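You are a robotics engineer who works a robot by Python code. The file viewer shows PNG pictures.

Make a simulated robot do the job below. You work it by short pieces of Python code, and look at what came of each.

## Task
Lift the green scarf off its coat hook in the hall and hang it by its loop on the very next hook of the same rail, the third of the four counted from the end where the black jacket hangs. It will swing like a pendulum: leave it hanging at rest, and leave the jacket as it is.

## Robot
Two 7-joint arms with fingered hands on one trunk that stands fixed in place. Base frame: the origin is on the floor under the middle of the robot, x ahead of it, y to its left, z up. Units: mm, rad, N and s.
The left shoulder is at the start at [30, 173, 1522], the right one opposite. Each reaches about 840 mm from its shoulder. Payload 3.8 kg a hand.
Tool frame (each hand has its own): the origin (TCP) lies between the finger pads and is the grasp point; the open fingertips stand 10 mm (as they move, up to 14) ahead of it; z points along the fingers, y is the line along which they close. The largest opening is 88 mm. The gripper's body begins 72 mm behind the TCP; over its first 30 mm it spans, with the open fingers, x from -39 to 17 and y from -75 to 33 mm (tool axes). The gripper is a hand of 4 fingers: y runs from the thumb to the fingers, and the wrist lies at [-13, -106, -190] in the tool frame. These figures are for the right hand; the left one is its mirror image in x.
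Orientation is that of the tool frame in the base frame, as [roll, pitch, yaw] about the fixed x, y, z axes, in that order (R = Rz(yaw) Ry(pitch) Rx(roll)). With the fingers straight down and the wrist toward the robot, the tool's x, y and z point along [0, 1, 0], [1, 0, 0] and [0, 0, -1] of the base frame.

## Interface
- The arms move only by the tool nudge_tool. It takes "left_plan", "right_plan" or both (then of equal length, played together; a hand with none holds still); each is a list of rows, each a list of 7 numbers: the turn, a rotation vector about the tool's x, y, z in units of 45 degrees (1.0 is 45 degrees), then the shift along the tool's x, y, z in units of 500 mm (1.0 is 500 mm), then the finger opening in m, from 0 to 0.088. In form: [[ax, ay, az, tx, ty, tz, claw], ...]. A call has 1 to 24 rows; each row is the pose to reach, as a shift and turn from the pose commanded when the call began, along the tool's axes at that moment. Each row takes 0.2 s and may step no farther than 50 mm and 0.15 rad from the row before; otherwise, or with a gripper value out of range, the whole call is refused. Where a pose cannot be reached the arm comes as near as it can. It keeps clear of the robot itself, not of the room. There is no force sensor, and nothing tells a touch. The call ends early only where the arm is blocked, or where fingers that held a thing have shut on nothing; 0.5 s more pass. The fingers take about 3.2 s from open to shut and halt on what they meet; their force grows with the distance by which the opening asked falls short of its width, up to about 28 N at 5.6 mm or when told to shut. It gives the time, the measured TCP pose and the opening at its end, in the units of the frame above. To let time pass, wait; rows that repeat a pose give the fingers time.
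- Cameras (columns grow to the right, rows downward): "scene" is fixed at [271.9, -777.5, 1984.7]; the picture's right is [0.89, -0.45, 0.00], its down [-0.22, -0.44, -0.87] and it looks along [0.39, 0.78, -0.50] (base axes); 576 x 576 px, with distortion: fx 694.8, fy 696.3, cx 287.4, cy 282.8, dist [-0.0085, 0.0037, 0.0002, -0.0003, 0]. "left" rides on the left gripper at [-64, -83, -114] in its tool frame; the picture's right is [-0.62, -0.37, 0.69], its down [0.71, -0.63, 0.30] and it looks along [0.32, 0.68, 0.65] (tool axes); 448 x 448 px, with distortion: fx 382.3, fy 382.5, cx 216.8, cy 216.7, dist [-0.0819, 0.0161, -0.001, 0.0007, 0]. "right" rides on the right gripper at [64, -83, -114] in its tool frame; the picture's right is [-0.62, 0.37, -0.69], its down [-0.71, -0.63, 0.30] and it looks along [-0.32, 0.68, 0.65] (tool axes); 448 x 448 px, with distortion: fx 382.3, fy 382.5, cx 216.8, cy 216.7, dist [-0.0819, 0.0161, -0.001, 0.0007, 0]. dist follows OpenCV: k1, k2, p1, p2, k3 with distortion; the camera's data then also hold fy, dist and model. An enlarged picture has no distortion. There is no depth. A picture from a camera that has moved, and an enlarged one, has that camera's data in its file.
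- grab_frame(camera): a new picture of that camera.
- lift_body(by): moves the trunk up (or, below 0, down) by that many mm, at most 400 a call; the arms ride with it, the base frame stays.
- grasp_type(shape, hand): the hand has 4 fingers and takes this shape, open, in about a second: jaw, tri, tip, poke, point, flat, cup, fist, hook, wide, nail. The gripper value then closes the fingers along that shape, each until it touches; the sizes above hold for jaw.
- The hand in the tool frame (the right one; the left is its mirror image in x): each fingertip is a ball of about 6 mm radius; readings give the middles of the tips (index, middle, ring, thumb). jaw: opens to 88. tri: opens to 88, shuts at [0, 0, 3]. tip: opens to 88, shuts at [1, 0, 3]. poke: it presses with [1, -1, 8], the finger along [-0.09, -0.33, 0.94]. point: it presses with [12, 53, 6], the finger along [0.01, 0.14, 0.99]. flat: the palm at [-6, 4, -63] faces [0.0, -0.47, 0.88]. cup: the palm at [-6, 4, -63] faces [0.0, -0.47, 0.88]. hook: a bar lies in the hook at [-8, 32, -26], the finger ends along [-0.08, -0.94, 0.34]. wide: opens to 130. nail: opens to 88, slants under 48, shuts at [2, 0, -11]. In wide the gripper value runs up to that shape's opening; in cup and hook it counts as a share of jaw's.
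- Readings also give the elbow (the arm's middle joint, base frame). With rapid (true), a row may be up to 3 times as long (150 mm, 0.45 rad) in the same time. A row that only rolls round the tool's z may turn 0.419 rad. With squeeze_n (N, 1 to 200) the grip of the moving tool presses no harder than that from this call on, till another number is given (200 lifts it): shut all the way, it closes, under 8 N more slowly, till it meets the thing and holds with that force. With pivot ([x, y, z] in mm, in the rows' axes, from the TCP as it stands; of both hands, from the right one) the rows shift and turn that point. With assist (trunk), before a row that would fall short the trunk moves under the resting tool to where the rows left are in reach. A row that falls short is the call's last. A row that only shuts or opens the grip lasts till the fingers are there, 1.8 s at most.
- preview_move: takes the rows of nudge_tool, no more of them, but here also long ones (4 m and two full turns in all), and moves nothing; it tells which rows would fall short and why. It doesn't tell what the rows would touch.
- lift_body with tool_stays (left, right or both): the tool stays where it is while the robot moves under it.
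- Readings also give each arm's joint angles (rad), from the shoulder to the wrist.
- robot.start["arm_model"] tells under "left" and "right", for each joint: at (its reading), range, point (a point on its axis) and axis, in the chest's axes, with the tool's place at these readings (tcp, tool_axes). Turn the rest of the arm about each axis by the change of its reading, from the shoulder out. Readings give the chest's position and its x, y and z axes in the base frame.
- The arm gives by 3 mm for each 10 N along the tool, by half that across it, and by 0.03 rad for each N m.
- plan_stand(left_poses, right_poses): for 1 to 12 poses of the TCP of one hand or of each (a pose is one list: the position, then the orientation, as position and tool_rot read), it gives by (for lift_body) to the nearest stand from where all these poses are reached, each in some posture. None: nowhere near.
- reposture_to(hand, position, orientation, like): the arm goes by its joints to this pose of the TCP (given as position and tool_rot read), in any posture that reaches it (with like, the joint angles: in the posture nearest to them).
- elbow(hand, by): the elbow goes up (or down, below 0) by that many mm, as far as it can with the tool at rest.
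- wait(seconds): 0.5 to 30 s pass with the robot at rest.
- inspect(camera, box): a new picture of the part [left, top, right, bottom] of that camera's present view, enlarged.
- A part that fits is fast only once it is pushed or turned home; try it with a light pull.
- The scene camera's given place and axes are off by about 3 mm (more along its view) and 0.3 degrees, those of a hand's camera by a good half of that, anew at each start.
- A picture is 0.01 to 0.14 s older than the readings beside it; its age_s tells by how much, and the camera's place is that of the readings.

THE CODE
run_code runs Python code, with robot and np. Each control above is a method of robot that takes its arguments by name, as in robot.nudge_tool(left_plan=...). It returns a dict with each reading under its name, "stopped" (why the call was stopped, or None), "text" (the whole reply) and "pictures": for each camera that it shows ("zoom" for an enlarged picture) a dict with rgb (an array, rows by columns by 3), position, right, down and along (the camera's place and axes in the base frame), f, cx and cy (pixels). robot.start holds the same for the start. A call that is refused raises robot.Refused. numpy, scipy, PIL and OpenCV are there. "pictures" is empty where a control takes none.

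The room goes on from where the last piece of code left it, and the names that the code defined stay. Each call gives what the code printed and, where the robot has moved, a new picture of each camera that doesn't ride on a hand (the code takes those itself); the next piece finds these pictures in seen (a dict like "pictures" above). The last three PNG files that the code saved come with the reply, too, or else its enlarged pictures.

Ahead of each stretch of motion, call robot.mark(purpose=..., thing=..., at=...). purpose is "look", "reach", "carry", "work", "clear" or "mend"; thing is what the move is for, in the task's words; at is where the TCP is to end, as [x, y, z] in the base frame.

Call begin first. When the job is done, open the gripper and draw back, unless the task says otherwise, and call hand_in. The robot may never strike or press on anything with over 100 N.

Request:
begin()

```text
The code runs in /workdir/runs/start0.
time: 0.0
left_position: [424.0, 62.8, 1700.9]
left_tool_rot: [3.14, -0.001, 1.572]
left_width: 87.6
left_shape: jaw
left_fingertips: [[-4.9, 49.0, 2.0], [9.5, 49.8, 3.5], [23.2, 50.9, 0.3], [0.7, -50.1, 1.6]]
left_joint angles: [-0.653, 0.084, -0.005, 1.623, -0.693, 1.145, 0.731]
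left_elbow: [79.4, 246.9, 1833.7]
right_position: [347.6, -252.2, 1794.6]
right_tool_rot: [3.142, 0.001, 1.57]
right_width: 87.4
right_shape: jaw
right_fingertips: [[5.0, 49.0, 2.2], [-8.7, 50.1, 3.3], [-22.6, 51.2, 0.8], [-0.7, -50.2, 1.3]]
right_joint angles: [-0.04, -0.237, 0.201, 1.419, -0.387, 1.375, 0.093]
right_elbow: [-13.0, -278.9, 1823.9]
trunk travel left (down, up): [-529.0, 61.0]
chest position: [1.5, 0.0, 1522.6]
chest axes: [[1.0, 0.0002, -0.0002], [-0.0002, 1.0, 0.0], [0.0002, 0.0, 1.0]]
at 0 s; pictures: scene
```

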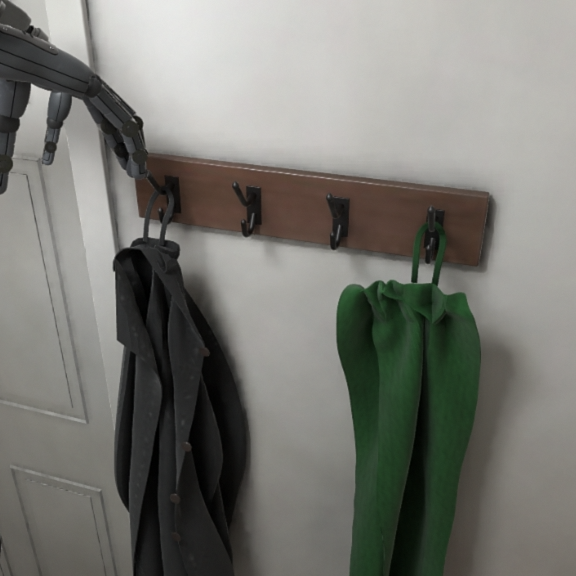

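```python
from PIL import Image
import cv2, json
print(robot.start.keys())
print(robot.start['arm_model'])
print({k:v for k,v in robot.start['pictures']['scene'].items() if k!='rgb'})
z1=robot.inspect(camera='scene', box=[380,190,490,300])
Image.fromarray(z1['pictures']['zoom']['rgb']).save('z1.png')
print({k:v for k,v in z1['pictures']['zoom'].items() if k!='rgb'})
l=robot.grab_frame(camera='left'); r=robot.grab_frame(camera='right')
Image.fromarray(l['pictures']['left']['rgb']).save('l.png')
Image.fromarray(r['pictures']['right']['rgb']).save('r.png')
print({k:v for k,v in r['pictures']['right'].items() if k!='rgb'})
print({k:v for k,v in l['pictures']['left'].items() if k!='rgb'})
```

```text
dict_keys(['stopped', 'text', 'time', 'left_position', 'left_tool_rot', 'left_width', 'left_shape', 'left_fingertips', 'left_joint angles', 'left_elbow', 'right_position', 'right_tool_rot', 'right_width', 'right_shape', 'right_fingertips', 'right_joint angles', 'right_elbow', 'trunk travel left (down, up)', 'chest position', 'chest axes', 'pictures', 'arm_model'])
{'left': {'at': [-0.6531, 0.08378, -0.00471, 1.62246, -0.69237, 1.14563, 0.73164], 'range': [[-2.25147, 2.25147], [-1.46608, 2.05949], [-2.56563, 2.56563], [0.03491, 2.56563], [-2.86234, 2.86234], [-2.00713, 2.00713], [-3.00197, 3.00197]], 'point': [[29.8, 119.3, -148.3], [29.8, 173.5, 0.3], [36.2, 201.9, 92.5], [79.3, 247.2, 312.2], [158.3, 198.6, 353.7], [318.2, 75.5, 369.6], [360.3, 75.5, 313.7]], 'axis': [[-0.0001, 0.3429, 0.9394], [0.6077, 0.7461, -0.2723], [-0.0663, -0.294, -0.9535], [0.604, 0.7488, -0.2729], [-0.7898, 0.6084, -0.0785], [0.5333, 0.7443, 0.4021], [-0.6019, -0.0001, 0.7986]], 'slides': [False, False, False, False, False, False, False], 'tcp': [424.1, 62.9, 179.8], 'tool_axes': [[-0.0003, 1.0, 0.0],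 [1.0, 0.0003, 0.0001], [0.0001, 0.0, -1.0]]}, 'right': {'at': [-0.04032, -0.23719, 0.20106, 1.41825, -0.38799, 1.37514, 0.09268], 'range': [[-2.25147, 2.25147], [-1.46608, 2.05949], [-2.56563, 2.56563], [0.03491, 2.56563], [-2.86234, 2.86234], [-2.00713, 2.00713], [-3.00197, 3.00197]], 'point': [[29.8, -119.2, -148.3], [29.8, -173.4, 0.3], [7.0, -206.5, 88.3], [-12.5, -278.6, 304.2], [59.6, -282.7, 375.7], [241.1, -264.3, 463.3], [283.3, -264.3, 407.4]], 'axis': [[0.0001, 0.3429, -0.9394], [-0.0403, 0.9386, 0.3426], [-0.2349, -0.3422, 0.9098], [-0.2336, 0.9284, 0.2889], [0.8969, 0.091, 0.4328], [-0.0741, 0.9957, -0.0557], [0.602, 0.0002, -0.7985]], 'slides': [False, False, False, False, False, False, False], 'tcp': [347.1, -251.6, 273.5], 'tool_axes': [[-0.0002, 1.0, 0.0001], [1.0, 0.0002, 0.0003], [0.0003, 0.0001, -1.0]]}}
{'position': array([ 271.9, -777.5, 1984.7]), 'right': array([ 0.8931, -0.4498,  0.    ]), 'down': array([-0.2233, -0.4434, -0.8681]), 'along': array([ 0.3905,  0.7753, -0.4964]), 'f': 694.8, 'cx': 287.4, 'cy': 282.8, 'fy': 696.3, 'dist': array([-0.0085,  0.0037,  0.0002, -0.0003,  0.    ]), 'model': 'radial', 'age_s': 0.101}
{'position': array([ 271.9, -777.5, 1984.7]), 'right': array([ 0.8931, -0.4498,  0.    ]), 'down': array([-0.2233, -0.4434, -0.8681]), 'along': array([ 0.3905,  0.7753, -0.4964]), 'f': 3629.9, 'cx': -483.9, 'cy': 485.2, 'age_s': 0.101}
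{'position': array([ 264.4, -189. , 1909.3]), 'right': array([ 0.3692, -0.6202,  0.692 ]), 'down': array([-0.6299, -0.7146, -0.3044]), 'along': array([ 0.6833, -0.3234, -0.6546]), 'f': 382.3, 'cx': 216.8, 'cy': 216.7, 'fy': 382.5, 'dist': array([-0.0819,  0.0161, -0.001 ,  0.0007,  0.    ]), 'model': 'radial', 'age_s': 0.105}
{'position': array([ 3.4200e+02, -8.0000e-01,  1.8156e+03]), 'right': array([-0.3687, -0.6194, -0.693 ]), 'down': array([-0.6301,  0.7147, -0.3037]), 'along': array([ 0.6834,  0.3247, -0.6538]), 'f': 382.3, 'cx': 216.8, 'cy': 216.7, 'fy': 382.5, 'dist': array([-0.0819,  0.0161, -0.001 ,  0.0007,  0.    ]), 'model': 'radial', 'age_s': 0.123}
at 0 s; pictures: z1.png, l.png, r.png
```

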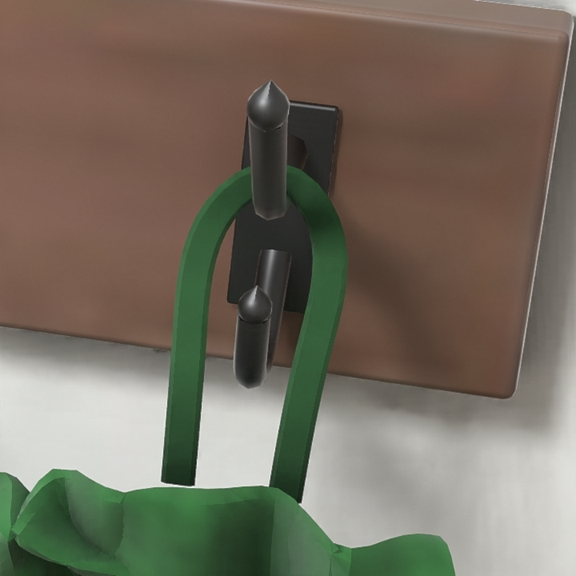

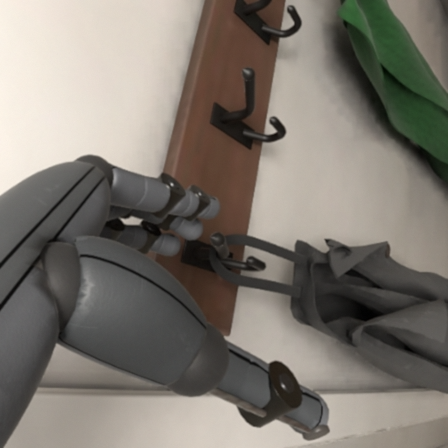

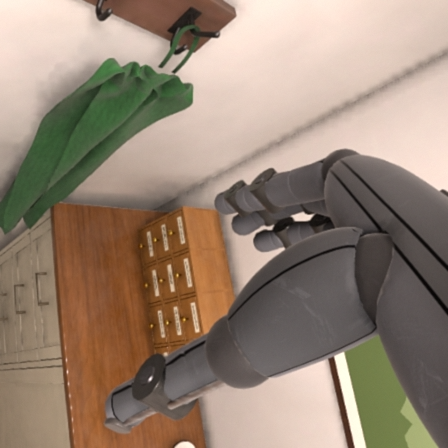

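```python
def zoom(cam, box, name):
    z=robot.inspect(camera=cam, box=box)['pictures']['zoom']
    Image.fromarray(z['rgb']).save(name)
    return z
zs4=z1['pictures']['zoom']
zr4=zoom('right',[140,0,240,100],'zr4.png')
zs3=zoom('scene',[300,180,380,260],'zs3.png')
zl2=zoom('left',[190,0,350,160],'zl2.png')
print(zr4['rgb'].shape)
```

```text
(448, 448, 3)
at 0 s; pictures: zr4.png, zs3.png, zl2.png
```

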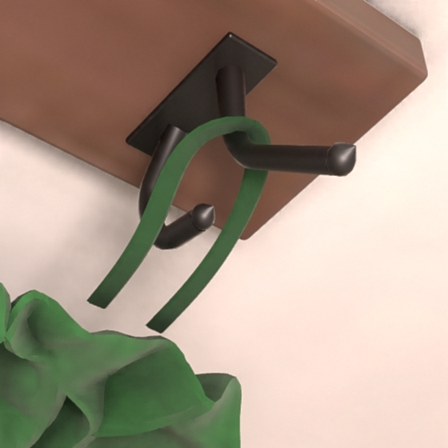

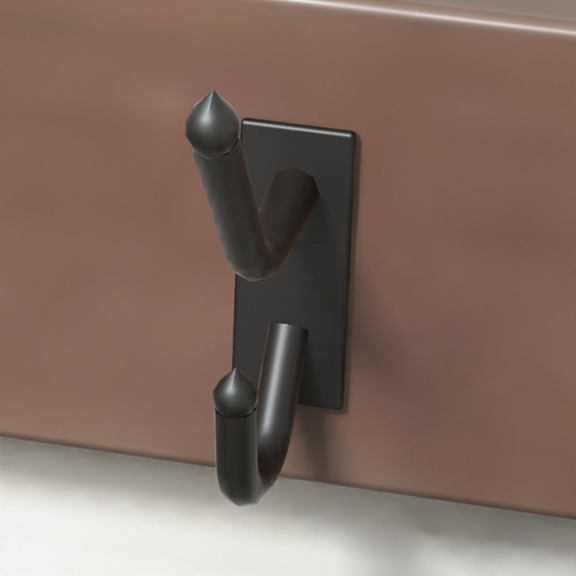

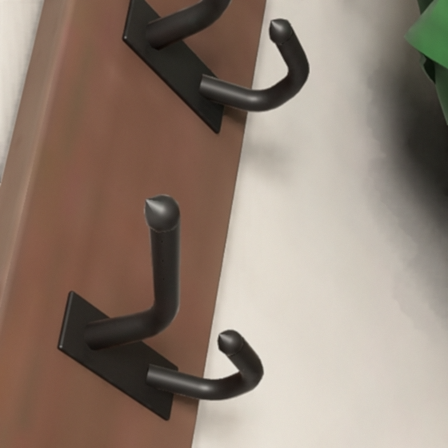

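```python
zs2=zoom('scene',[210,170,290,250],'zs2.png')
zsS=zoom('scene',[325,195,505,375],'zsS.png')
zrS=zoom('right',[0,0,250,250],'zrS.png')
def ray(c,u,v):
    f=c['f']; fy=c.get('fy',f)
    x=(u-c['cx'])/f; y=(v-c['cy'])/fy
    if 'dist' in c:
        p=cv2.undistortPoints(np.array([[[u,v]]],float),np.array([[f,0,c['cx']],[0,fy,c['cy']],[0,0,1]]),np.array(c['dist']))
        x,y=p[0,0]
    d=c['right']*x+c['down']*y+c['along']
    return np.array(c['position'],float), d/np.linalg.norm(d)
def tri(*obs):
    A=np.zeros((3,3));b=np.zeros(3);rs=[]
    for c,u,v in obs:
        o,d=ray(c,u,v);M=np.eye(3)-np.outer(d,d);A+=M;b+=M@o;rs.append((o,M))
    p=np.linalg.solve(A,b)
    return p,[round(float(np.linalg.norm(M@(p-o))),1) for o,M in rs]
def proj(c,p):
    d=np.array(p,float)-c['position']
    x=d@c['right']/(d@c['along']);y=d@c['down']/(d@c['along'])
    if 'dist' in c:
        k1,k2,p1,p2,k3=c['dist'];r2=x*x+y*y;s=1+k1*r2+k2*r2*r2
        x,y=x*s+2*p1*x*y+p2*(r2+2*x*x),y*s+p1*(r2+2*y*y)+2*p2*x*y
    return np.array([c['cx']+c['f']*x,c['cy']+c.get('fy',c['f'])*y])
np.set_printoptions(precision=1,suppress=True)
for n,a,b in [('tip4',(269,103),(342,158)),('tip4point',(272,81),(353,152)),('low4',(254,305),(203,215)),('plateTR',(341,107),(277,63)),('plateBL',(228,302),(126,141)),('elbow4',(269,205),(243,154)),('loopL',(178,484),(97,305)),('loopR',(287,499),(156,330)),('railBR',(512,398),(246,240)),('railTR',(563,36),(427,76))]:
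    print(n,*tri((zs4,*a),(zr4,*b)))
for n,a,b in [('low3',(235,392),(280,30)),('plateBL3',(233,397),(218,133)),('plateTL3',(243,119),(123,38))]:
    print(n,*tri((zs3,*a),(zl2,*b)))
```

```text
tip4 [ 765.7 -177.3 1651.7] [0.6, 0.6]
tip4point [ 765.  -178.  1656.9] [0.0, 0.0]
low4 [ 781.8 -160.7 1589.4] [0.9, 0.9]
plateTR [ 818.9 -139.8 1625.3] [0.6, 0.6]
plateBL [ 803.2 -124.7 1569.2] [1.0, 1.0]
elbow4 [ 787.4 -155.1 1612.3] [0.8, 0.8]
loopL [ 765.7 -159.3 1543.1] [0.8, 0.8]
loopR [ 784.3 -178.  1543.5] [0.6, 0.6]
railBR [ 856.  -174.  1552.3] [0.8, 0.8]
railTR [ 854.5 -173.8 1650.2] [0.7, 0.7]
low3 [ 693.1  -72.4 1588.4] [0.3, 0.3]
plateBL3 [ 714.7  -36.  1567.6] [0.3, 0.3]
plateTL3 [ 714.7  -36.  1624.5] [0.0, 0.0]
at 0 s; pictures: zs2.png, zsS.png, zrS.png
```

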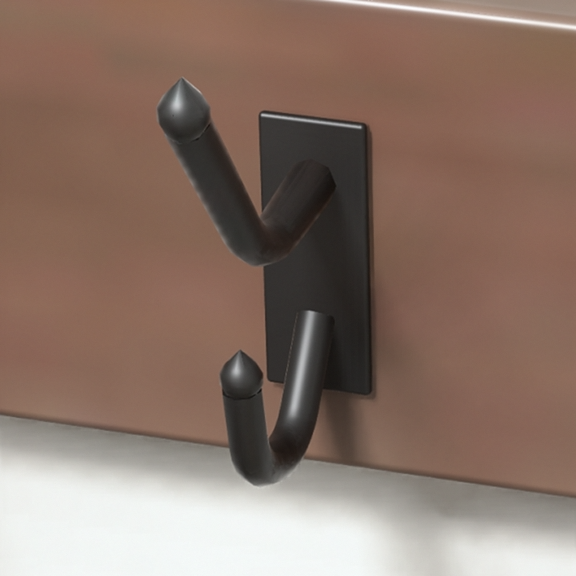

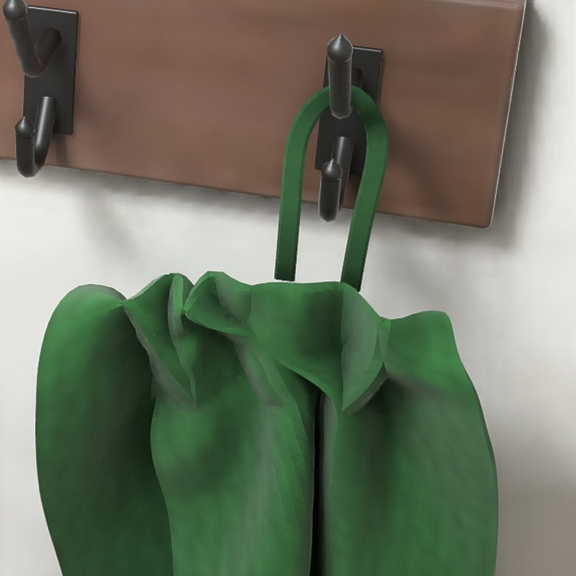

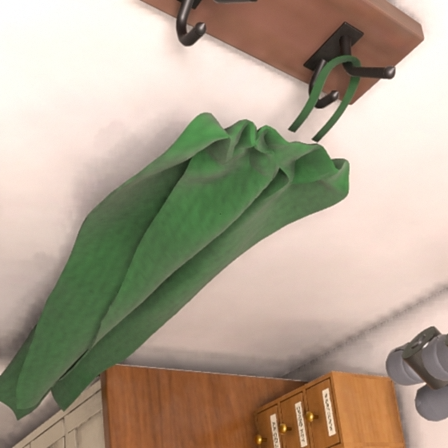

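```python
U=np.array([1,-1,0])/2**.5; N=np.array([-1,-1,0])/2**.5; Z=np.array([0,0,1.])
O=np.array([811,-132.2,0])
def W(p): p=np.array(p)-O; return np.array([p@U,p@N,p[2]])
def B(s,d,z): return O+s*U+d*N+z*Z
for n,a,b in [('tip4',(269,103),(342,158)),('tip4point',(272,81),(353,152)),('low4',(254,305),(203,215)),('plateTR',(341,107),(277,63)),('plateBL',(228,302),(126,141)),('elbow4',(269,205),(243,154)),('loopL',(178,484),(97,305)),('loopR',(287,499),(156,330)),('railBR',(512,398),(246,240)),('railTR',(563,36),(427,76)),('looptop',(275,177),(240,124))]:
    p,e=tri((zs4,*a),(zr4,*b));print(n,W(p),e)
for n,a,b in [('low3',(235,392),(280,30)),('plateBL3',(233,397),(218,133)),('plateTL3',(243,119),(123,38))]:
    p,e=tri((zs3,*a),(zl2,*b));print(n,W(p),e)
for n,a,b in [('tip2',(184,112),(162,212)),('tip2pt',(182,78),(145,203)),('low2',(241,377),(230,342)),('plateBL',(267,381),(167,420)),('plateTL',(260,112),(58,346)),('plateTR',(366,124),(72,292)),('elbow',(262,245),(166,320)),('base',(314,180),(90,337))]:
    p,e=tri((zs2,*a),(zl2,*b));print(n,W(p),e)
def onplane(c,u,v,axis,val):
    o,d=ray(c,u,v); wo=W(o); wd=np.array([d@U,d@N,d[2]]); t=(val-wo[axis])/wd[axis]; return wo+t*wd
print('tip3',onplane(zs3,212,125,1,64),'tip4',onplane(zs4,269,103,1,64),'tip2',onplane(zs2,184,112,1,64))
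for n,a,b in [('sc1',(124,303),(227,132)),('sc2',(185,315),(252,146)),('sc3',(343,412),(291,184)),('sc4',(383,319),(331,159)),('sc5',(345,283),(319,143)),('sc6',(445,313),(345,159)),('sc7',(215,272),(267,126)),('sc8',(175,274),(246,120)),('sc9',(85,286),(206,113))]:
    p,e=tri((zsS,*a),(zrS,*b));print(n,W(p),e)
zj=zoom('left',[180,200,340,360],'zj.png')
zst=zoom('scene',[370,255,466,351],'zst.png')
zrt=zoom('right',[100,30,200,130],'zrt.png')
```

```text
tip4 [  -0.1   63.9 1651.7] [0.6, 0.6]
tip4point [  -0.1   64.9 1656.9] [0.0, 0.0]
low4 [  -0.5   40.8 1589.4] [0.9, 0.9]
plateTR [  10.9   -0.2 1625.3] [0.6, 0.6]
plateBL [ -10.8    0.2 1569.2] [1.0, 1.0]
elbow4 [  -0.4   32.9 1612.3] [0.8, 0.8]
loopL [ -12.9   51.1 1543.1] [0.8, 0.8]
loopR [  13.6   51.3 1543.5] [0.6, 0.6]
railBR [  61.4   -2.3 1552.3] [0.8, 0.8]
railTR [  60.2   -1.3 1650.2] [0.7, 0.7]
looptop [  -0.9   22.2 1614.4] [0.3, 0.3]
low3 [-125.7   41.  1588.4] [0.3, 0.3]
plateBL3 [-136.1    0.  1567.6] [0.3, 0.3]
plateTL3 [-136.2    0.1 1624.5] [0.0, 0.0]
tip2 [-250.4   63.7 1650. ] [0.2, 0.2]
tip2pt [-250.9   62.7 1656. ] [0.1, 0.1]
low2 [-250.7   40.4 1587.7] [0.0, 0.0]
plateBL [-261.6   -0.4 1567.8] [0.5, 0.5]
plateTL [-261.2    0.1 1624.8] [0.5, 0.5]
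plateTR [-240.    -0.3 1624.2] [0.2, 0.2]
elbow [-250.5   29.7 1609.2] [1.1, 1.1]
base [-250.7   -0.4 1611.8] [0.4, 0.4]
tip3 [-125.5   64.  1650.2] tip4 [  -0.3   64.  1651.1] tip2 [-250.3   64.  1650. ]
sc1 [ -73.6   69.6 1532.1] [1.3, 1.3]
sc2 [ -48.6   72.  1531.4] [0.2, 0.2]
sc3 [  17.7   67.5 1496.6] [1.0, 1.0]
sc4 [  28.8   65.5 1542.4] [2.3, 2.3]
sc5 [  11.4   58.3 1549.9] [0.6, 0.6]
sc6 [  50.7   55.2 1541.4] [0.4, 0.4]
sc7 [ -40.3   57.7 1544.8] [0.1, 0.1]
sc8 [ -56.9   54.7 1539.2] [0.0, 0.0]
sc9 [ -91.8   59.6 1532. ] [2.0, 2.0]
at 0 s; pictures: zj.png, zst.png, zrt.png
```

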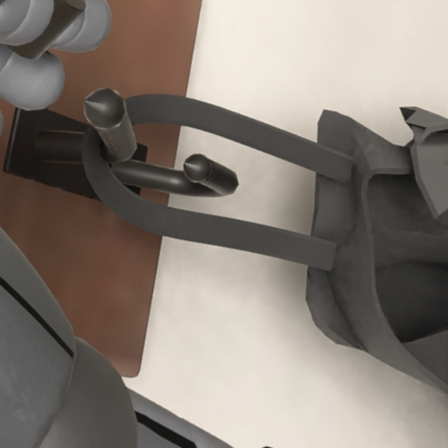

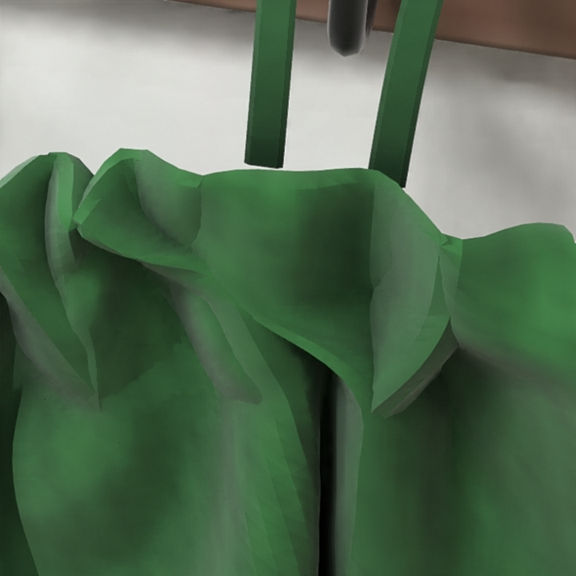

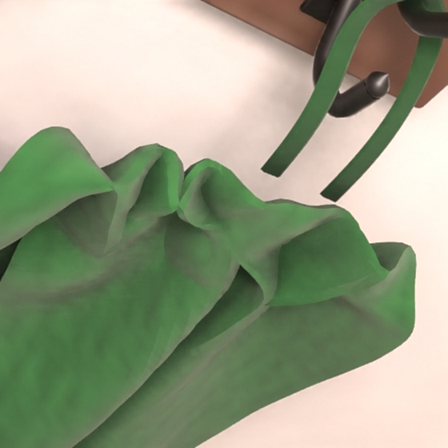

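```python
def greenmask(c):
    a=c['rgb'].astype(int); return (a[...,1]>a[...,0]+10)&(a[...,1]>a[...,2]+8)
m=greenmask(zs4); mr=greenmask(zr4)
for v in range(200,490,25):
    row=np.where(m[v,120:380])[0]+120
    segs=np.split(row,np.where(np.diff(row)>1)[0]+1)
    out=[]
    for sg in segs:
        if len(sg)<8: continue
        u=sg.mean(); o,d=ray(zs4,u,v)
        ts=np.arange(850,950,.25); hit=[]
        for t in ts:
            p=o+t*d; q=proj(zr4,p).round().astype(int)
            if 0<=q[0]<448 and 0<=q[1]<448 and mr[q[1],q[0]] and 5<W(p)[1]<62: hit.append(t)
        hit=np.array(hit)
        hs=np.split(hit,np.where(np.diff(hit)>.3)[0]+1)
        out.append([W(o+h.mean()*d) for h in hs if len(h)>3])
    print(v,[len(s) for s in segs],out)
for d in (20,50,80): print(d,onplane(zrS,15,412,1,d),onplane(zrS,62,408,1,d))
zs1=zoom('scene',[115,160,215,260],'zs1.png')
zsall=zoom('scene',[250,276,550,576],'zsall.png')
zlS=zoom('left',[250,0,448,198],'zlS.png')
```

```text
200 [43, 37] [[array([  -8.2,   54.2, 1621.3]), array([ -11.2,   25.3, 1607.9])], [array([   7. ,    8.8, 1603.1])]]
225 [37, 33] [[array([ -11.1,   60. , 1617. ]), array([ -14.6,   28.4, 1602.1])], [array([  12.6,   30.6, 1607.2])]]
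250 [35, 36] [[array([ -15.9,   32. , 1596.8])], [array([  14.4,   30.8, 1600.9])]]
275 [34, 36] [[array([ -16.2,   35.7, 1591.7])], [array([  15.3,   33.2, 1595.5])]]
300 [34, 36] [[array([ -15.9,   39.1, 1586.6])], [array([  15.3,   36.8, 1590.4])]]
325 [34, 36] [[array([ -15.4,   41.9, 1581.2])], [array([  15.1,   39.5, 1585. ]), array([  12.5,    5.7, 1568.1])]]
350 [34, 37] [[array([ -15. ,   44.9, 1575.9])], [array([  14.5,   42.9, 1579.8]), array([  11.9,    8.3, 1562.2])]]
375 [35, 37] [[array([ -14.5,   46.7, 1570.1])], [array([  14. ,   45.2, 1574.1]), array([  11.3,   10.4, 1556. ])]]
400 [35, 37] [[array([ -14.2,   48. , 1563.9])], [array([  13.7,   46.9, 1568.1]), array([  11.2,   14.3, 1550.9])]]
425 [35, 35] [[array([ -13.9,   49.2, 1557.6])], [array([  13.3,   48.4, 1561.9]), array([  10.9,   17.1, 1545.1])]]
450 [33, 35] [[array([ -13.7,   50. , 1551.1])], [array([  13. ,   49.5, 1555.5]), array([  10.6,   19.5, 1539.1])]]
475 [32, 34] [[array([ -13.8,   49. , 1543.5])], [array([  12.7,   50.1, 1548.8]), array([  10.4,   21.1, 1532.8])]]
20 [ 47.3  20.  570.4] [120.4  20.  607.4]
50 [ 18.3  50.  669.1] [ 85.9  50.  703.5]
80 [-10.8  80.  767.9] [ 51.5  80.  799.5]
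at 0 s; pictures: zs1.png, zsall.png, zlS.png
```

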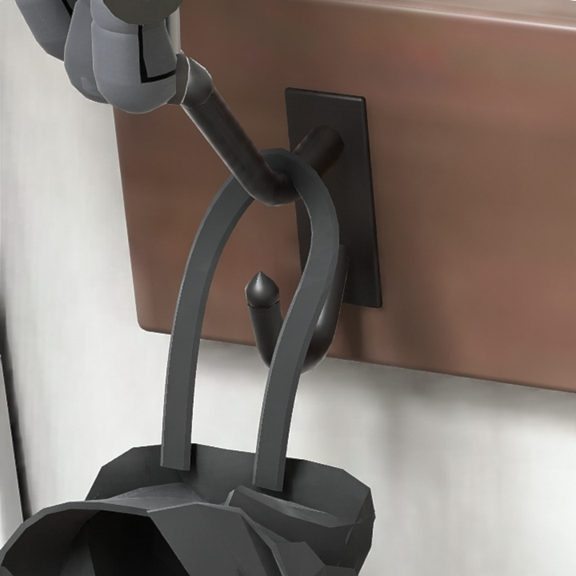

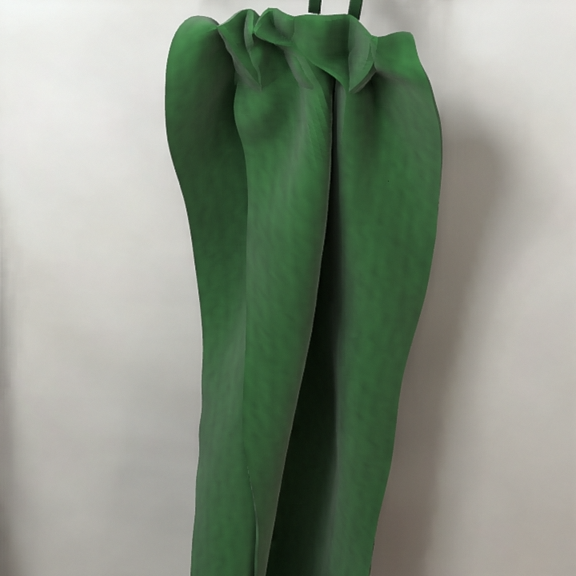

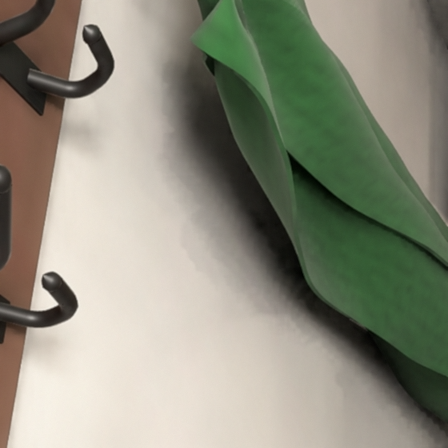

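```python
from scipy.spatial.transform import Rotation as Rot, Slerp
from scipy.interpolate import CubicSpline, PchipInterpolator
th=np.radians(17)
zt=-N*np.cos(th)-Z*np.sin(th); yt=U; xt=np.cross(yt,zt)
RG=np.c_[xt,yt,zt]
eG=Rot.from_matrix(RG).as_euler('xyz')
cur={'p':np.array(robot.start['right_position'],float),'R':Rot.from_euler('xyz',robot.start['right_tool_rot']).as_matrix()}
def rows(poses):
    out=[]
    for p,R,w in poses:
        rv=Rot.from_matrix(cur['R'].T@R).as_rotvec()/(np.pi/4)
        t=cur['R'].T@(np.array(p)-cur['p'])/500
        out.append([float(x) for x in (*rv,*t,w)])
    return out
print(np.degrees(Rot.from_matrix(cur['R'].T@RG).magnitude()), eG.round(3).tolist())
keys=[B(0,110,1598),B(0,44,1577),B(0,108,1635),B(-125,108,1635),B(-125,44,1577),B(-125,180,1620)]
print(robot.preview_move(right_plan=rows([(p,RG,.06) for p in keys]))['text'])
print(robot.plan_stand(right_poses=[[*map(float,p),*map(float,eG)] for p in keys])['text'])
# loop model
half=np.array([[13.2,51,1543],[13.4,49.6,1555],[14,47.3,1567],[14.8,43.6,1578],[15.6,37.8,1588.5],[15.5,32.5,1597],[13.6,28.8,1604.5],[10.5,25.8,1610],[6,23.6,1614],[0,22.8,1615.5]])
loop=np.r_[half*[-1,1,1],half[-2::-1]]
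tt=np.r_[0,np.cumsum(np.linalg.norm(np.diff(loop,axis=0),axis=1))]
LOOP=CubicSpline(tt,loop)(np.linspace(0,tt[-1],120))
HOOK=np.r_[np.linspace([0,0,1612],[0,30,1609.5],30),np.linspace([0,30,1609.5],[0,64,1651],55)]
from scipy.spatial.distance import cdist
for sh in [(0,0),(2,6),(3,10),(10,20),(20,32),(30,43),(36,49),(44,55),(52,57),(64,57)]:
    print(sh, cdist(LOOP+[0,*sh],HOOK).min().round(1))
def overlay(c,name,sets):
    im=c['rgb'].copy()
    for pts,col in sets:
        for p in pts:
            q=proj(c,B(*p)); cv2.circle(im,(int(round(q[0])),int(round(q[1]))),1,col,-1)
    Image.fromarray(im).save(name)
overlay(zs4,'o1.png',[(LOOP,(255,255,0)),(HOOK,(255,0,0))])
overlay(zr4,'o2.png',[(LOOP,(255,255,0)),(HOOK,(255,0,0))])
overlay(zs1,'o3.png',[(LOOP+[-375,0,-1],(255,255,0)),(HOOK+[-375,0,-1],(255,0,0))])
```

```text
84.11582483109966 [3.142, -1.274, 0.785]
every row is in reach
right fingertips at the last pose, as now bent (base frame): [[632.0, -202.0, 1625.0], [631.0, -205.0, 1611.0], [626.0, -210.0, 1599.0], [560.0, -134.0, 1621.0]]
by: 0.0
(0, 0) 5.4
(2, 6) 11.5
(3, 10) 13.0
(10, 20) 13.5
(20, 32) 13.4
(30, 43) 13.0
(36, 49) 13.3
(44, 55) 18.2
(52, 57) 23.6
(64, 57) 31.3
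at 0 s; pictures: scene, o1.png, o2.png, o3.png
```

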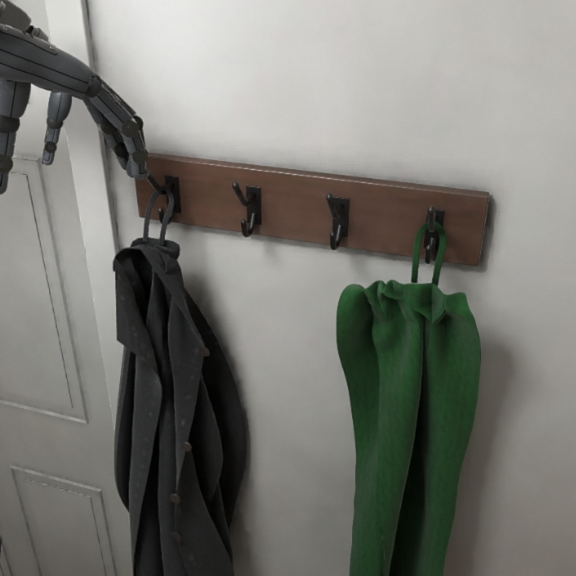

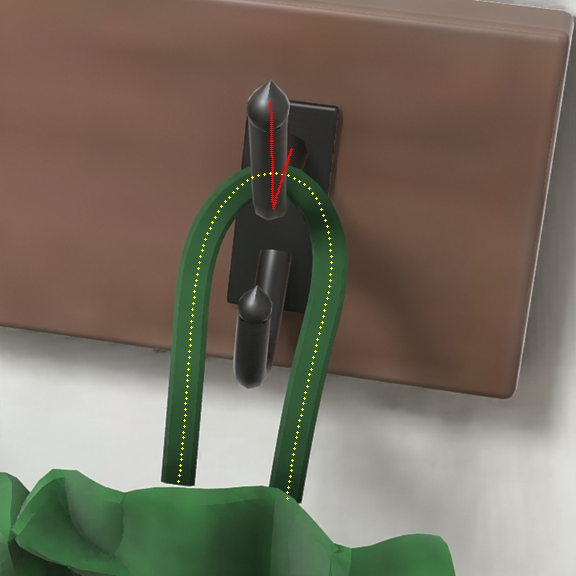

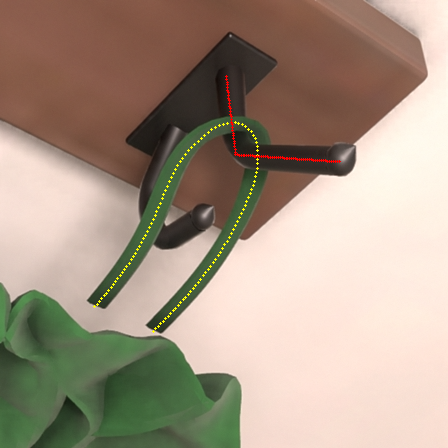

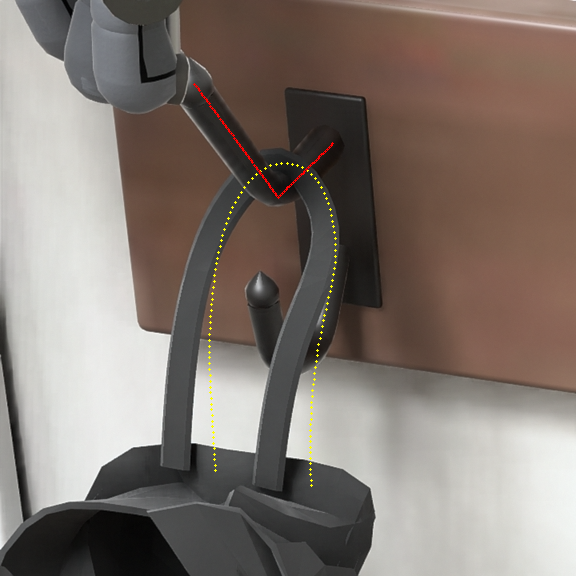

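```python
def mj(t): return 10*t**3-15*t**4+6*t**5
def ss(t): return 3*t**2-2*t**3
def go(poses,**kw):
    r=robot.nudge_tool(right_plan=rows(poses),**kw)
    if r['stopped'] is None:
        cur['p']=np.array(poses[-1][0],float);cur['R']=poses[-1][1]
    else:
        print('STOPPED',r['stopped'])
    Rm=Rot.from_euler('xyz',r['right_tool_rot']).as_matrix()
    print('t',r['time'],'W',W(r['right_position']),'cmd',W(poses[-1][0]),'roterr',np.degrees(Rot.from_matrix(poses[-1][1].T@Rm).as_rotvec()),'w',r['right_width'])
    print(r['right_fingertips'],r['right_joint angles'],r['right_elbow'])
    return r
PG=B(0,45,1573)
PRE=PG-zt*65
robot.mark(purpose='reach',thing="green scarf's loop",at=[float(x) for x in PG])
r=robot.grasp_type(shape='tri',hand='right'); print(r['right_fingertips'],r['right_width'])
p0=cur['p'].copy(); sl=Slerp([0,1],Rot.from_matrix([cur['R'],RG]))
c1=PRE-zt*120
poses=[]
n=16
for i in range(1,n+1):
    a=ss(i/n)
    p=(1-a)**2*p0+2*a*(1-a)*c1+a*a*PRE
    poses.append((p,sl(a).as_matrix(),0.088+(0.064-0.088)*a))
pv=robot.preview_move(right_plan=rows(poses))['text'];print(pv)
if pv.startswith('every row'):
    r=go(poses)
    rp=robot.grab_frame(camera='right')['pictures']['right']
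    overlay(rp,'r.png',[])
    q=proj(rp,B(0,40,1595));print(q)
    zp=zoom('right',[int(q[0]-100),int(q[1]-100),int(q[0]+100),int(q[1]+100)],'zp.png')
    overlay(zp,'o1.png',[(LOOP,(255,255,0)),(HOOK,(255,0,0))])
```

```text
[[7.2, 48.6, 2.6], [-6.9, 50.2, 3.9], [-20.6, -6.0, -43.9], [-0.7, -50.2, 1.3]] 86.4
every row is in reach
right fingertips at the last pose, as now bent (base frame): [[773.0, -239.0, 1599.0], [771.0, -242.0, 1585.0], [697.0, -237.0, 1586.0], [700.0, -171.0, 1593.0]]
t 4.5 W [  -0.2  107.1 1591.7] cmd [  -0.   107.2 1592. ] roterr [ 0.1 -0.   0. ] w 62.1
[[6.9, 38.3, 3.7], [-6.6, 37.7, 3.1], [-20.8, -5.0, -47.0], [-0.5, -39.6, 2.4]] [0.489, 0.714, 0.646, 1.403, 0.471, -0.22, 0.175] [245.7, -338.2, 1701.2]
[ 81.7 278.9]
Traceback (most recent call last):
  File "code7", line 32, in <module>
    zp=zoom('right',[int(q[0]-100),int(q[1]-100),int(q[0]+100),int(q[1]+100)],'zp.png')
  File "code2", line 3, in zoom
    z=robot.inspect(camera=cam, box=box)['pictures']['zoom']
      ~~~~~~~~~~~~~^^^^^^^^^^^^^^^^^^^^^
Refused: -18 is not a number from 0 to 448
at 4 s; pictures: scene, r.png
```

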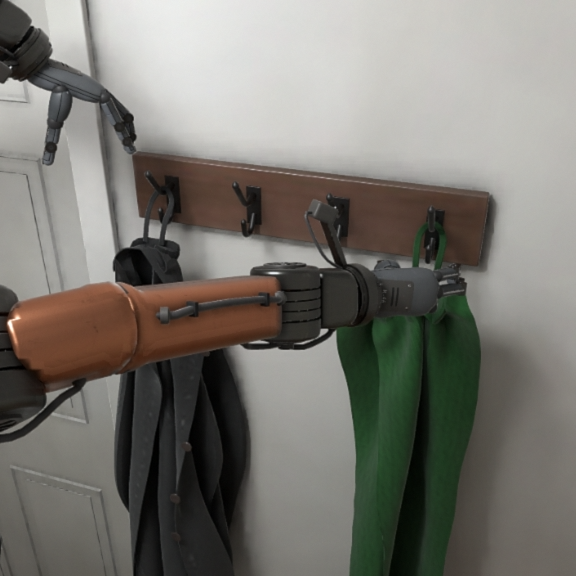

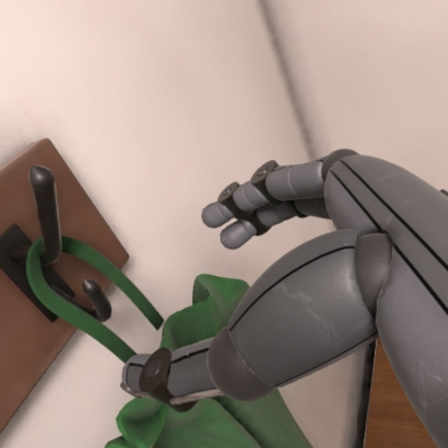

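```python
zp=zoom('right',[0,150,260,410],'zp.png')
Rm=Rot.from_euler('xyz',r['right_tool_rot']).as_matrix()
tips=[W(np.array(r['right_position'])+Rm@np.array(t)) for t in r['right_fingertips']]
overlay(zp,'o1.png',[(LOOP,(255,255,0)),(HOOK,(255,0,0)),(tips,(0,255,255)),([(0,40.8,1589)],(255,0,0))])
zp2=zoom('right',[0,210,170,380],'zp2.png')
```

```text
at 4 s; pictures: zp.png, o1.png, zp2.png
```

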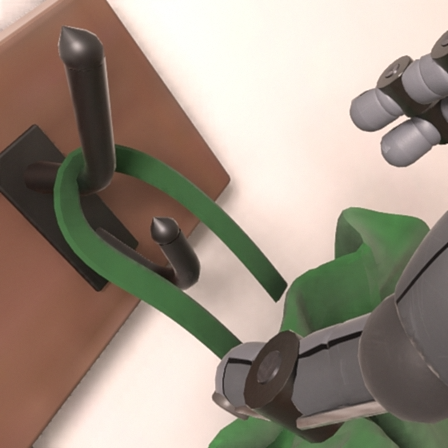

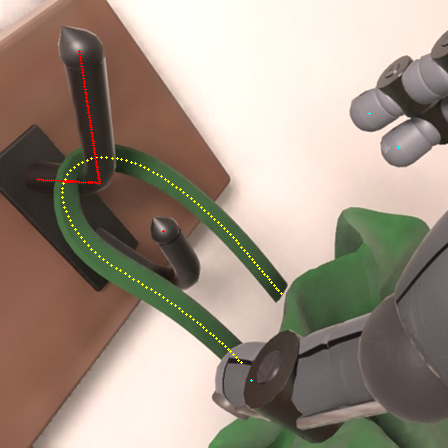

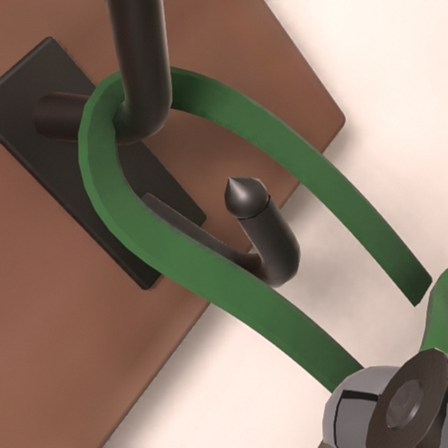

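```python
poses=[]
n=6
for i in range(1,n+1):
    a=ss(i/n); poses.append((PRE+(PG-PRE)*a,RG,0.064+(0.050-0.064)*i/n))
poses+= [(PG,RG,0.025)]*2
r=go(poses,squeeze_n=12)
def look(sh=(0,0,0),hs=0,box=[30,90,310,370]):
    global rp,zp
    rp=robot.grab_frame(camera='right')['pictures']['right']
    overlay(rp,'r.png',[])
    zp=zoom('right',box,'zp.png')
    overlay(zp,'o1.png',[(LOOP+sh,(255,255,0)),(HOOK+[hs,0,0],(255,0,0))])
look()
```

```text
t 7.3 W [  -1.   44. 1573.] cmd [  -0.   45. 1573.] roterr [ 0.3  0.1 -0.2] w 33.1
[[6.8, 24.4, 2.8], [-6.3, 23.2, 1.9], [-21.0, -6.5, -53.1], [0.0, -21.3, 1.8]] [0.283, 0.859, 0.49, 1.192, 0.565, -0.209, 0.127] [290.4, -292.7, 1679.6]
at 7 s; pictures: scene, r.png, zp.png, o1.png
```

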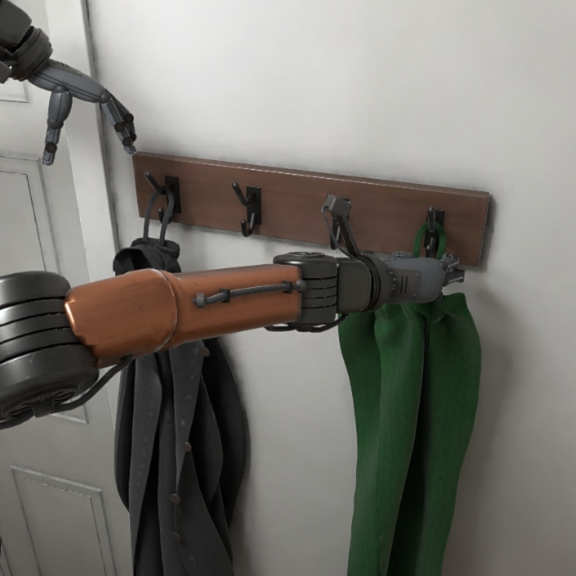

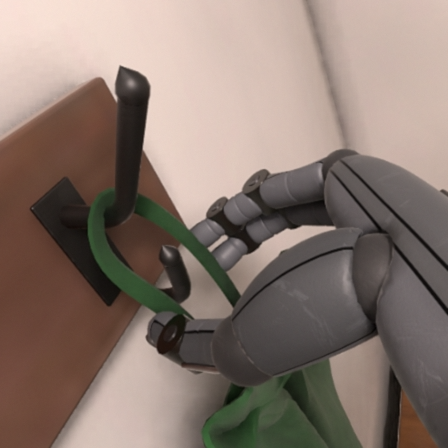

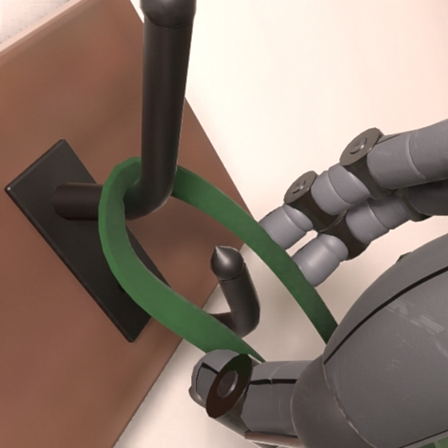

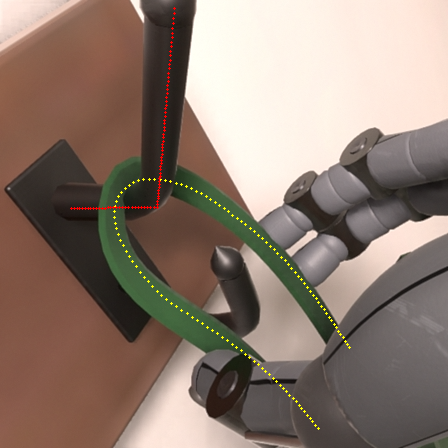

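```python
from scipy.optimize import least_squares
from scipy.ndimage import distance_transform_edt, map_coordinates, gaussian_filter
C0=np.array([0,45,1573.])
def looppose(x):
    # wall coordinates (s,d,z); x = shift(3), rotvec deg(3) about C0
    return (LOOP-C0)@Rot.from_rotvec(np.radians(x[3:])).as_matrix().T+C0+x[:3]
def fitloop(cams,x0,zmins):
    fs=[]
    for c in cams:
        m=cv2.medianBlur(greenmask(c).astype(np.uint8),5)>0
        sd=distance_transform_edt(~m)-distance_transform_edt(m)
        k=np.dot(B(*(C0+x0[:3]))-c['position'],c['along'])/c['f']
        fs.append(gaussian_filter(sd*k,1.5))
    def res(x):
        L=looppose(x);out=[]
        for c,f,zm in zip(cams,fs,zmins):
            sel=np.where(LOOP[:,0]<0,LOOP[:,2]>zm[0],LOOP[:,2]>zm[1])
            q=np.array([proj(c,B(*p)) for p in L[sel]])
            out.append(map_coordinates(f,[q[:,1],q[:,0]],order=1,mode='nearest')+4)
        return np.concatenate(out+[0.05*(x-x0)])
    return least_squares(res,x0,loss='soft_l1',diff_step=None).x
zs=zoom('scene',[380,190,490,300],'zs.png')
x=fitloop([zp,zs],np.zeros(6),[(1582,1552),(1585,1585)]);print(x, looppose(x)[60])
overlay(zp,'o1.png',[(looppose(x),(255,255,0))]);overlay(zs,'o2.png',[(looppose(x),(255,255,0)),(LOOP,(255,0,255))])
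```

```text
[ 0.6 -3.8 -1.  -5.8 -4.3  3.6] [  -0.7   23.3 1616.5]
at 7 s; pictures: zs.png, o1.png, o2.png
```

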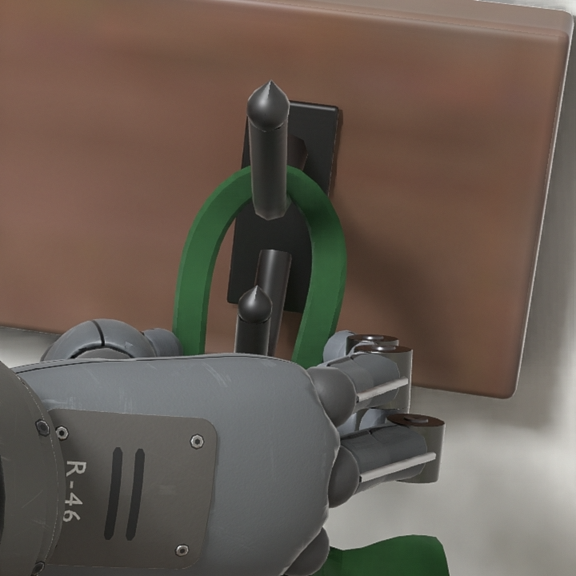

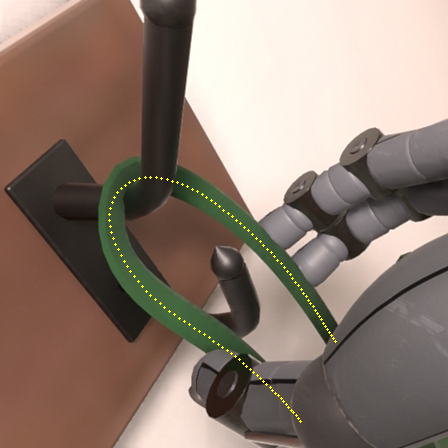

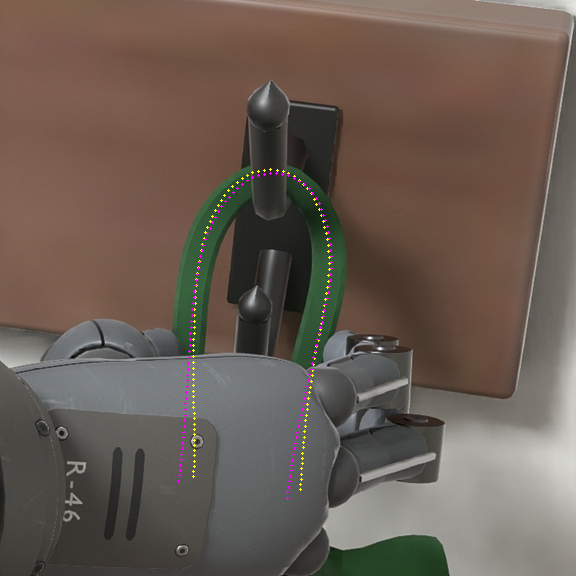

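```python
robot.mark(purpose='carry',thing='green scarf',at=[float(v) for v in B(-125.3,47,1573)])
def path(keys,n,w,ease=ss,R=None):
    K=np.array(keys,float); t=np.r_[0,np.cumsum(np.linalg.norm(np.diff(K,axis=0),axis=1))]
    f=PchipInterpolator(t/t[-1],K)
    return [(B(*(C0+f(ease(i/n)))),RG if R is None else R,w) for i in range(1,n+1)]
zp0=zp
r=go(path([(0,0,0),(0,3,10),(0,10,20),(0,18,30)],7,0.025))
look((0,18,30))
zs=zoom('scene',[380,170,490,280],'zs.png')
```

```text
STOPPED stopped in row 5 (right hand): the held thing left the tool; the commanded pose is now the measured one
t 8.6 W [  -1.3   57.  1597.3] cmd [  -0.   63. 1603.] roterr [ 0.3  0.1 -0.2] w 23.3
[[7.1, 17.4, 3.2], [-6.6, 17.5, 2.6], [-21.6, -6.0, -46.6], [0.5, -18.8, 2.2]] [0.26, 0.787, 0.435, 1.216, 0.625, -0.171, 0.124] [277.3, -290.3, 1696.9]
at 9 s; pictures: scene, zp.png, o1.png, zs.png
```

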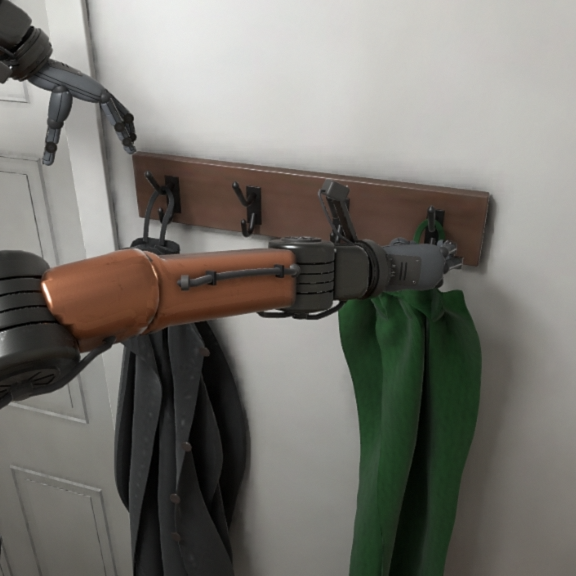

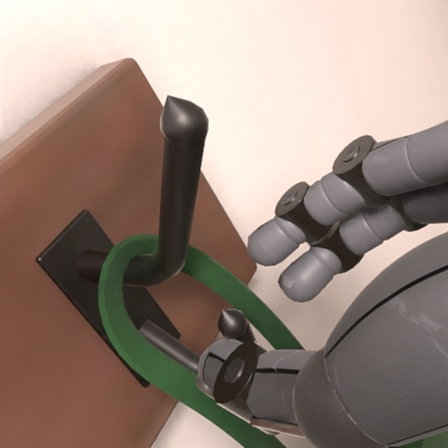

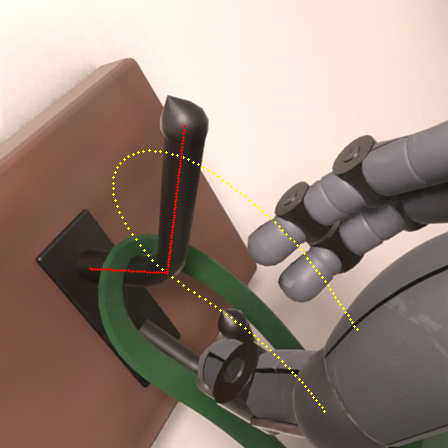

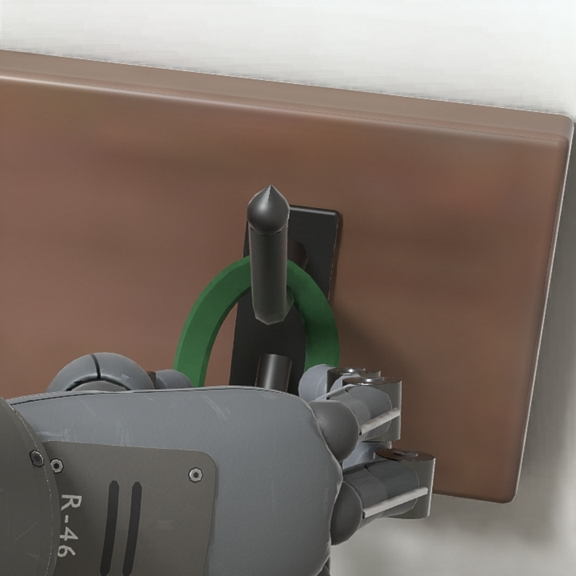

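```python
cur['p']=np.array(r['right_position'],float);cur['R']=Rot.from_euler('xyz',r['right_tool_rot']).as_matrix()
print(r['text'])
zp1=zp
look((0,0,0),box=[30,120,350,440])
sc=robot.grab_frame(camera='scene');print(sc['text'])
zsall2=zoom('scene',[250,276,550,576],'zsall2.png')
a=zsall['rgb'].copy(); m=greenmask(zsall2).astype(np.uint8)
cs,_=cv2.findContours(cv2.medianBlur(greenmask(zsall).astype(np.uint8),5),cv2.RETR_EXTERNAL,cv2.CHAIN_APPROX_NONE)
b=zsall2['rgb'].copy();cv2.drawContours(b,cs,-1,(255,0,0),1);Image.fromarray(b).save('zsall2.png')
```

```text
time: 8.6
left_position: [424.3, 62.6, 1700.6]
left_tool_rot: [3.14, -0.001, 1.572]
left_width: 87.6
left_shape: jaw
left_fingertips: [[-4.9, 49.0, 2.0], [9.5, 49.8, 3.5], [23.2, 50.9, 0.3], [0.7, -50.1, 1.6]]
left_joint angles: [-0.653, 0.084, -0.005, 1.623, -0.693, 1.145, 0.731]
left_elbow: [79.4, 246.9, 1833.7]
right_position: [769.8, -171.6, 1597.3]
right_tool_rot: [3.137, -1.276, 0.795]
right_width: 23.3
right_shape: tri
right_fingertips: [[7.1, 17.4, 3.2], [-6.6, 17.5, 2.6], [-21.6, -6.0, -46.6], [0.5, -18.8, 2.2]]
right_joint angles: [0.26, 0.787, 0.435, 1.216, 0.625, -0.171, 0.124]
right_elbow: [277.3, -290.3, 1696.9]
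right joints allow a turn about the tool's z of: [0.0, -0.873]
trunk travel left (down, up): [-529.0, 61.0]
chest position: [1.6, 0.0, 1522.6]
chest axes: [[1.0, 0.0, -0.0002], [0.0, 1.0, 0.0001], [0.0002, -0.0001, 1.0]]
stopped in row 5 (right hand): the held thing left the tool; the commanded pose is now the measured one
taken
at 9 s; pictures: zp.png, o1.png, zsall2.png
```

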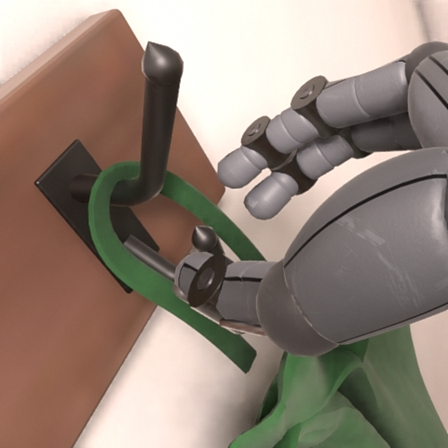

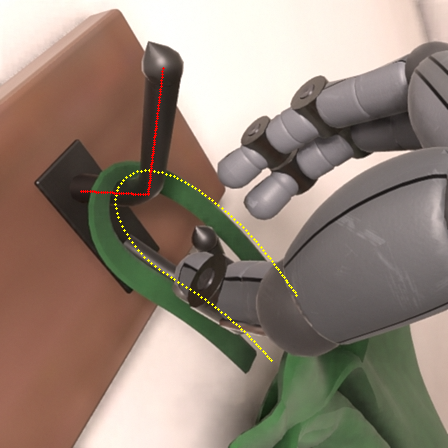

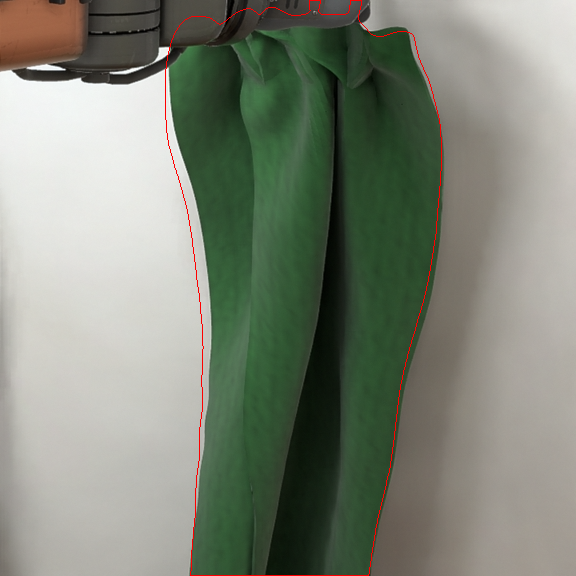

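```python
zs=zoom('scene',[380,190,490,300],'zs.png')
zsS2=zoom('scene',[325,195,505,375],'zsS2.png')
def fitpts(obs,x0,ends=[]):
    def res(x):
        L=looppose(x);out=[]
        for c,side,pts in obs:
            idx=np.arange(0,64) if side=='L' else np.arange(56,120)
            q=np.array([proj(c,B(*p)) for p in L[idx]])
            k=np.dot(B(*(C0+x0[:3]))-c['position'],c['along'])/c['f']
            for p in pts:
                j=np.argmin(np.linalg.norm(q-p,axis=1));j=min(max(j,1),len(q)-2)
                t=q[j+1]-q[j-1];t/=np.linalg.norm(t);dd=np.array(p)-q[j]
                out.append(k*(t[0]*dd[1]-t[1]*dd[0]))
        for c,i,p in ends:
            k=np.dot(B(*(C0+x0[:3]))-c['position'],c['along'])/c['f']
            out+=list(k*(proj(c,B(*L[i]))-p))
        return np.r_[out,0.02*(x-x0)]
    s=least_squares(res,x0+1e-3,diff_step=None,x_scale=1);print('rms',np.sqrt(np.mean(s.fun**2)).round(2));return s.x
m=greenmask(zs);Lp=[];Rp=[]
for v in range(190,290,15):
    row=np.where(m[v,120:380])[0]+120
    for sg in np.split(row,np.where(np.diff(row)>1)[0]+1):
        if len(sg)>25: (Lp if sg.mean()<265 else Rp).append((sg.mean(),v))
print(Lp,Rp)
x=fitpts([(zs,'L',Lp),(zs,'R',Rp),(zp,'L',[(99,215),(115,259),(160,291),(210,332)]),(zp,'R',[(180,192),(215,219),(245,247)])],np.zeros(6),[(zp,0,(251,362))])
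print(x,looppose(x)[[0,10,20,30,40,60,79,89,99,109,119]])
overlay(zp,'o1.png',[(looppose(x),(255,255,0))]);overlay(zs,'o2.png',[(looppose(x),(255,255,0)),(LOOP,(255,0,255))])
```

```text
[(np.float64(221.0), 190), (np.float64(209.5), 205), (np.float64(201.5), 220), (np.float64(196.0), 235), (np.float64(192.5), 250), (np.float64(189.0), 265)] [(np.float64(306.5), 190), (np.float64(314.5), 205), (np.float64(320.0), 220), (np.float64(322.0), 235), (np.float64(322.5), 250)]
rms 0.41
[-3.1 -6.  -0.3 -0.2 -3.9  9.1] [[ -15.    42.9 1541.8]
 [ -16.    41.1 1556.1]
 [ -17.2   37.8 1570.2]
 [ -18.2   31.8 1583.3]
 [ -18.    24.2 1595.7]
 [  -1.8   17.2 1615.3]
 [  12.5   29.1 1597.8]
 [  12.    36.7 1585.4]
 [  10.9   42.3 1572.1]
 [  10.6   45.4 1558. ]
 [  11.    47.1 1543.6]]
at 9 s; pictures: zsS2.png, o1.png, o2.png
```

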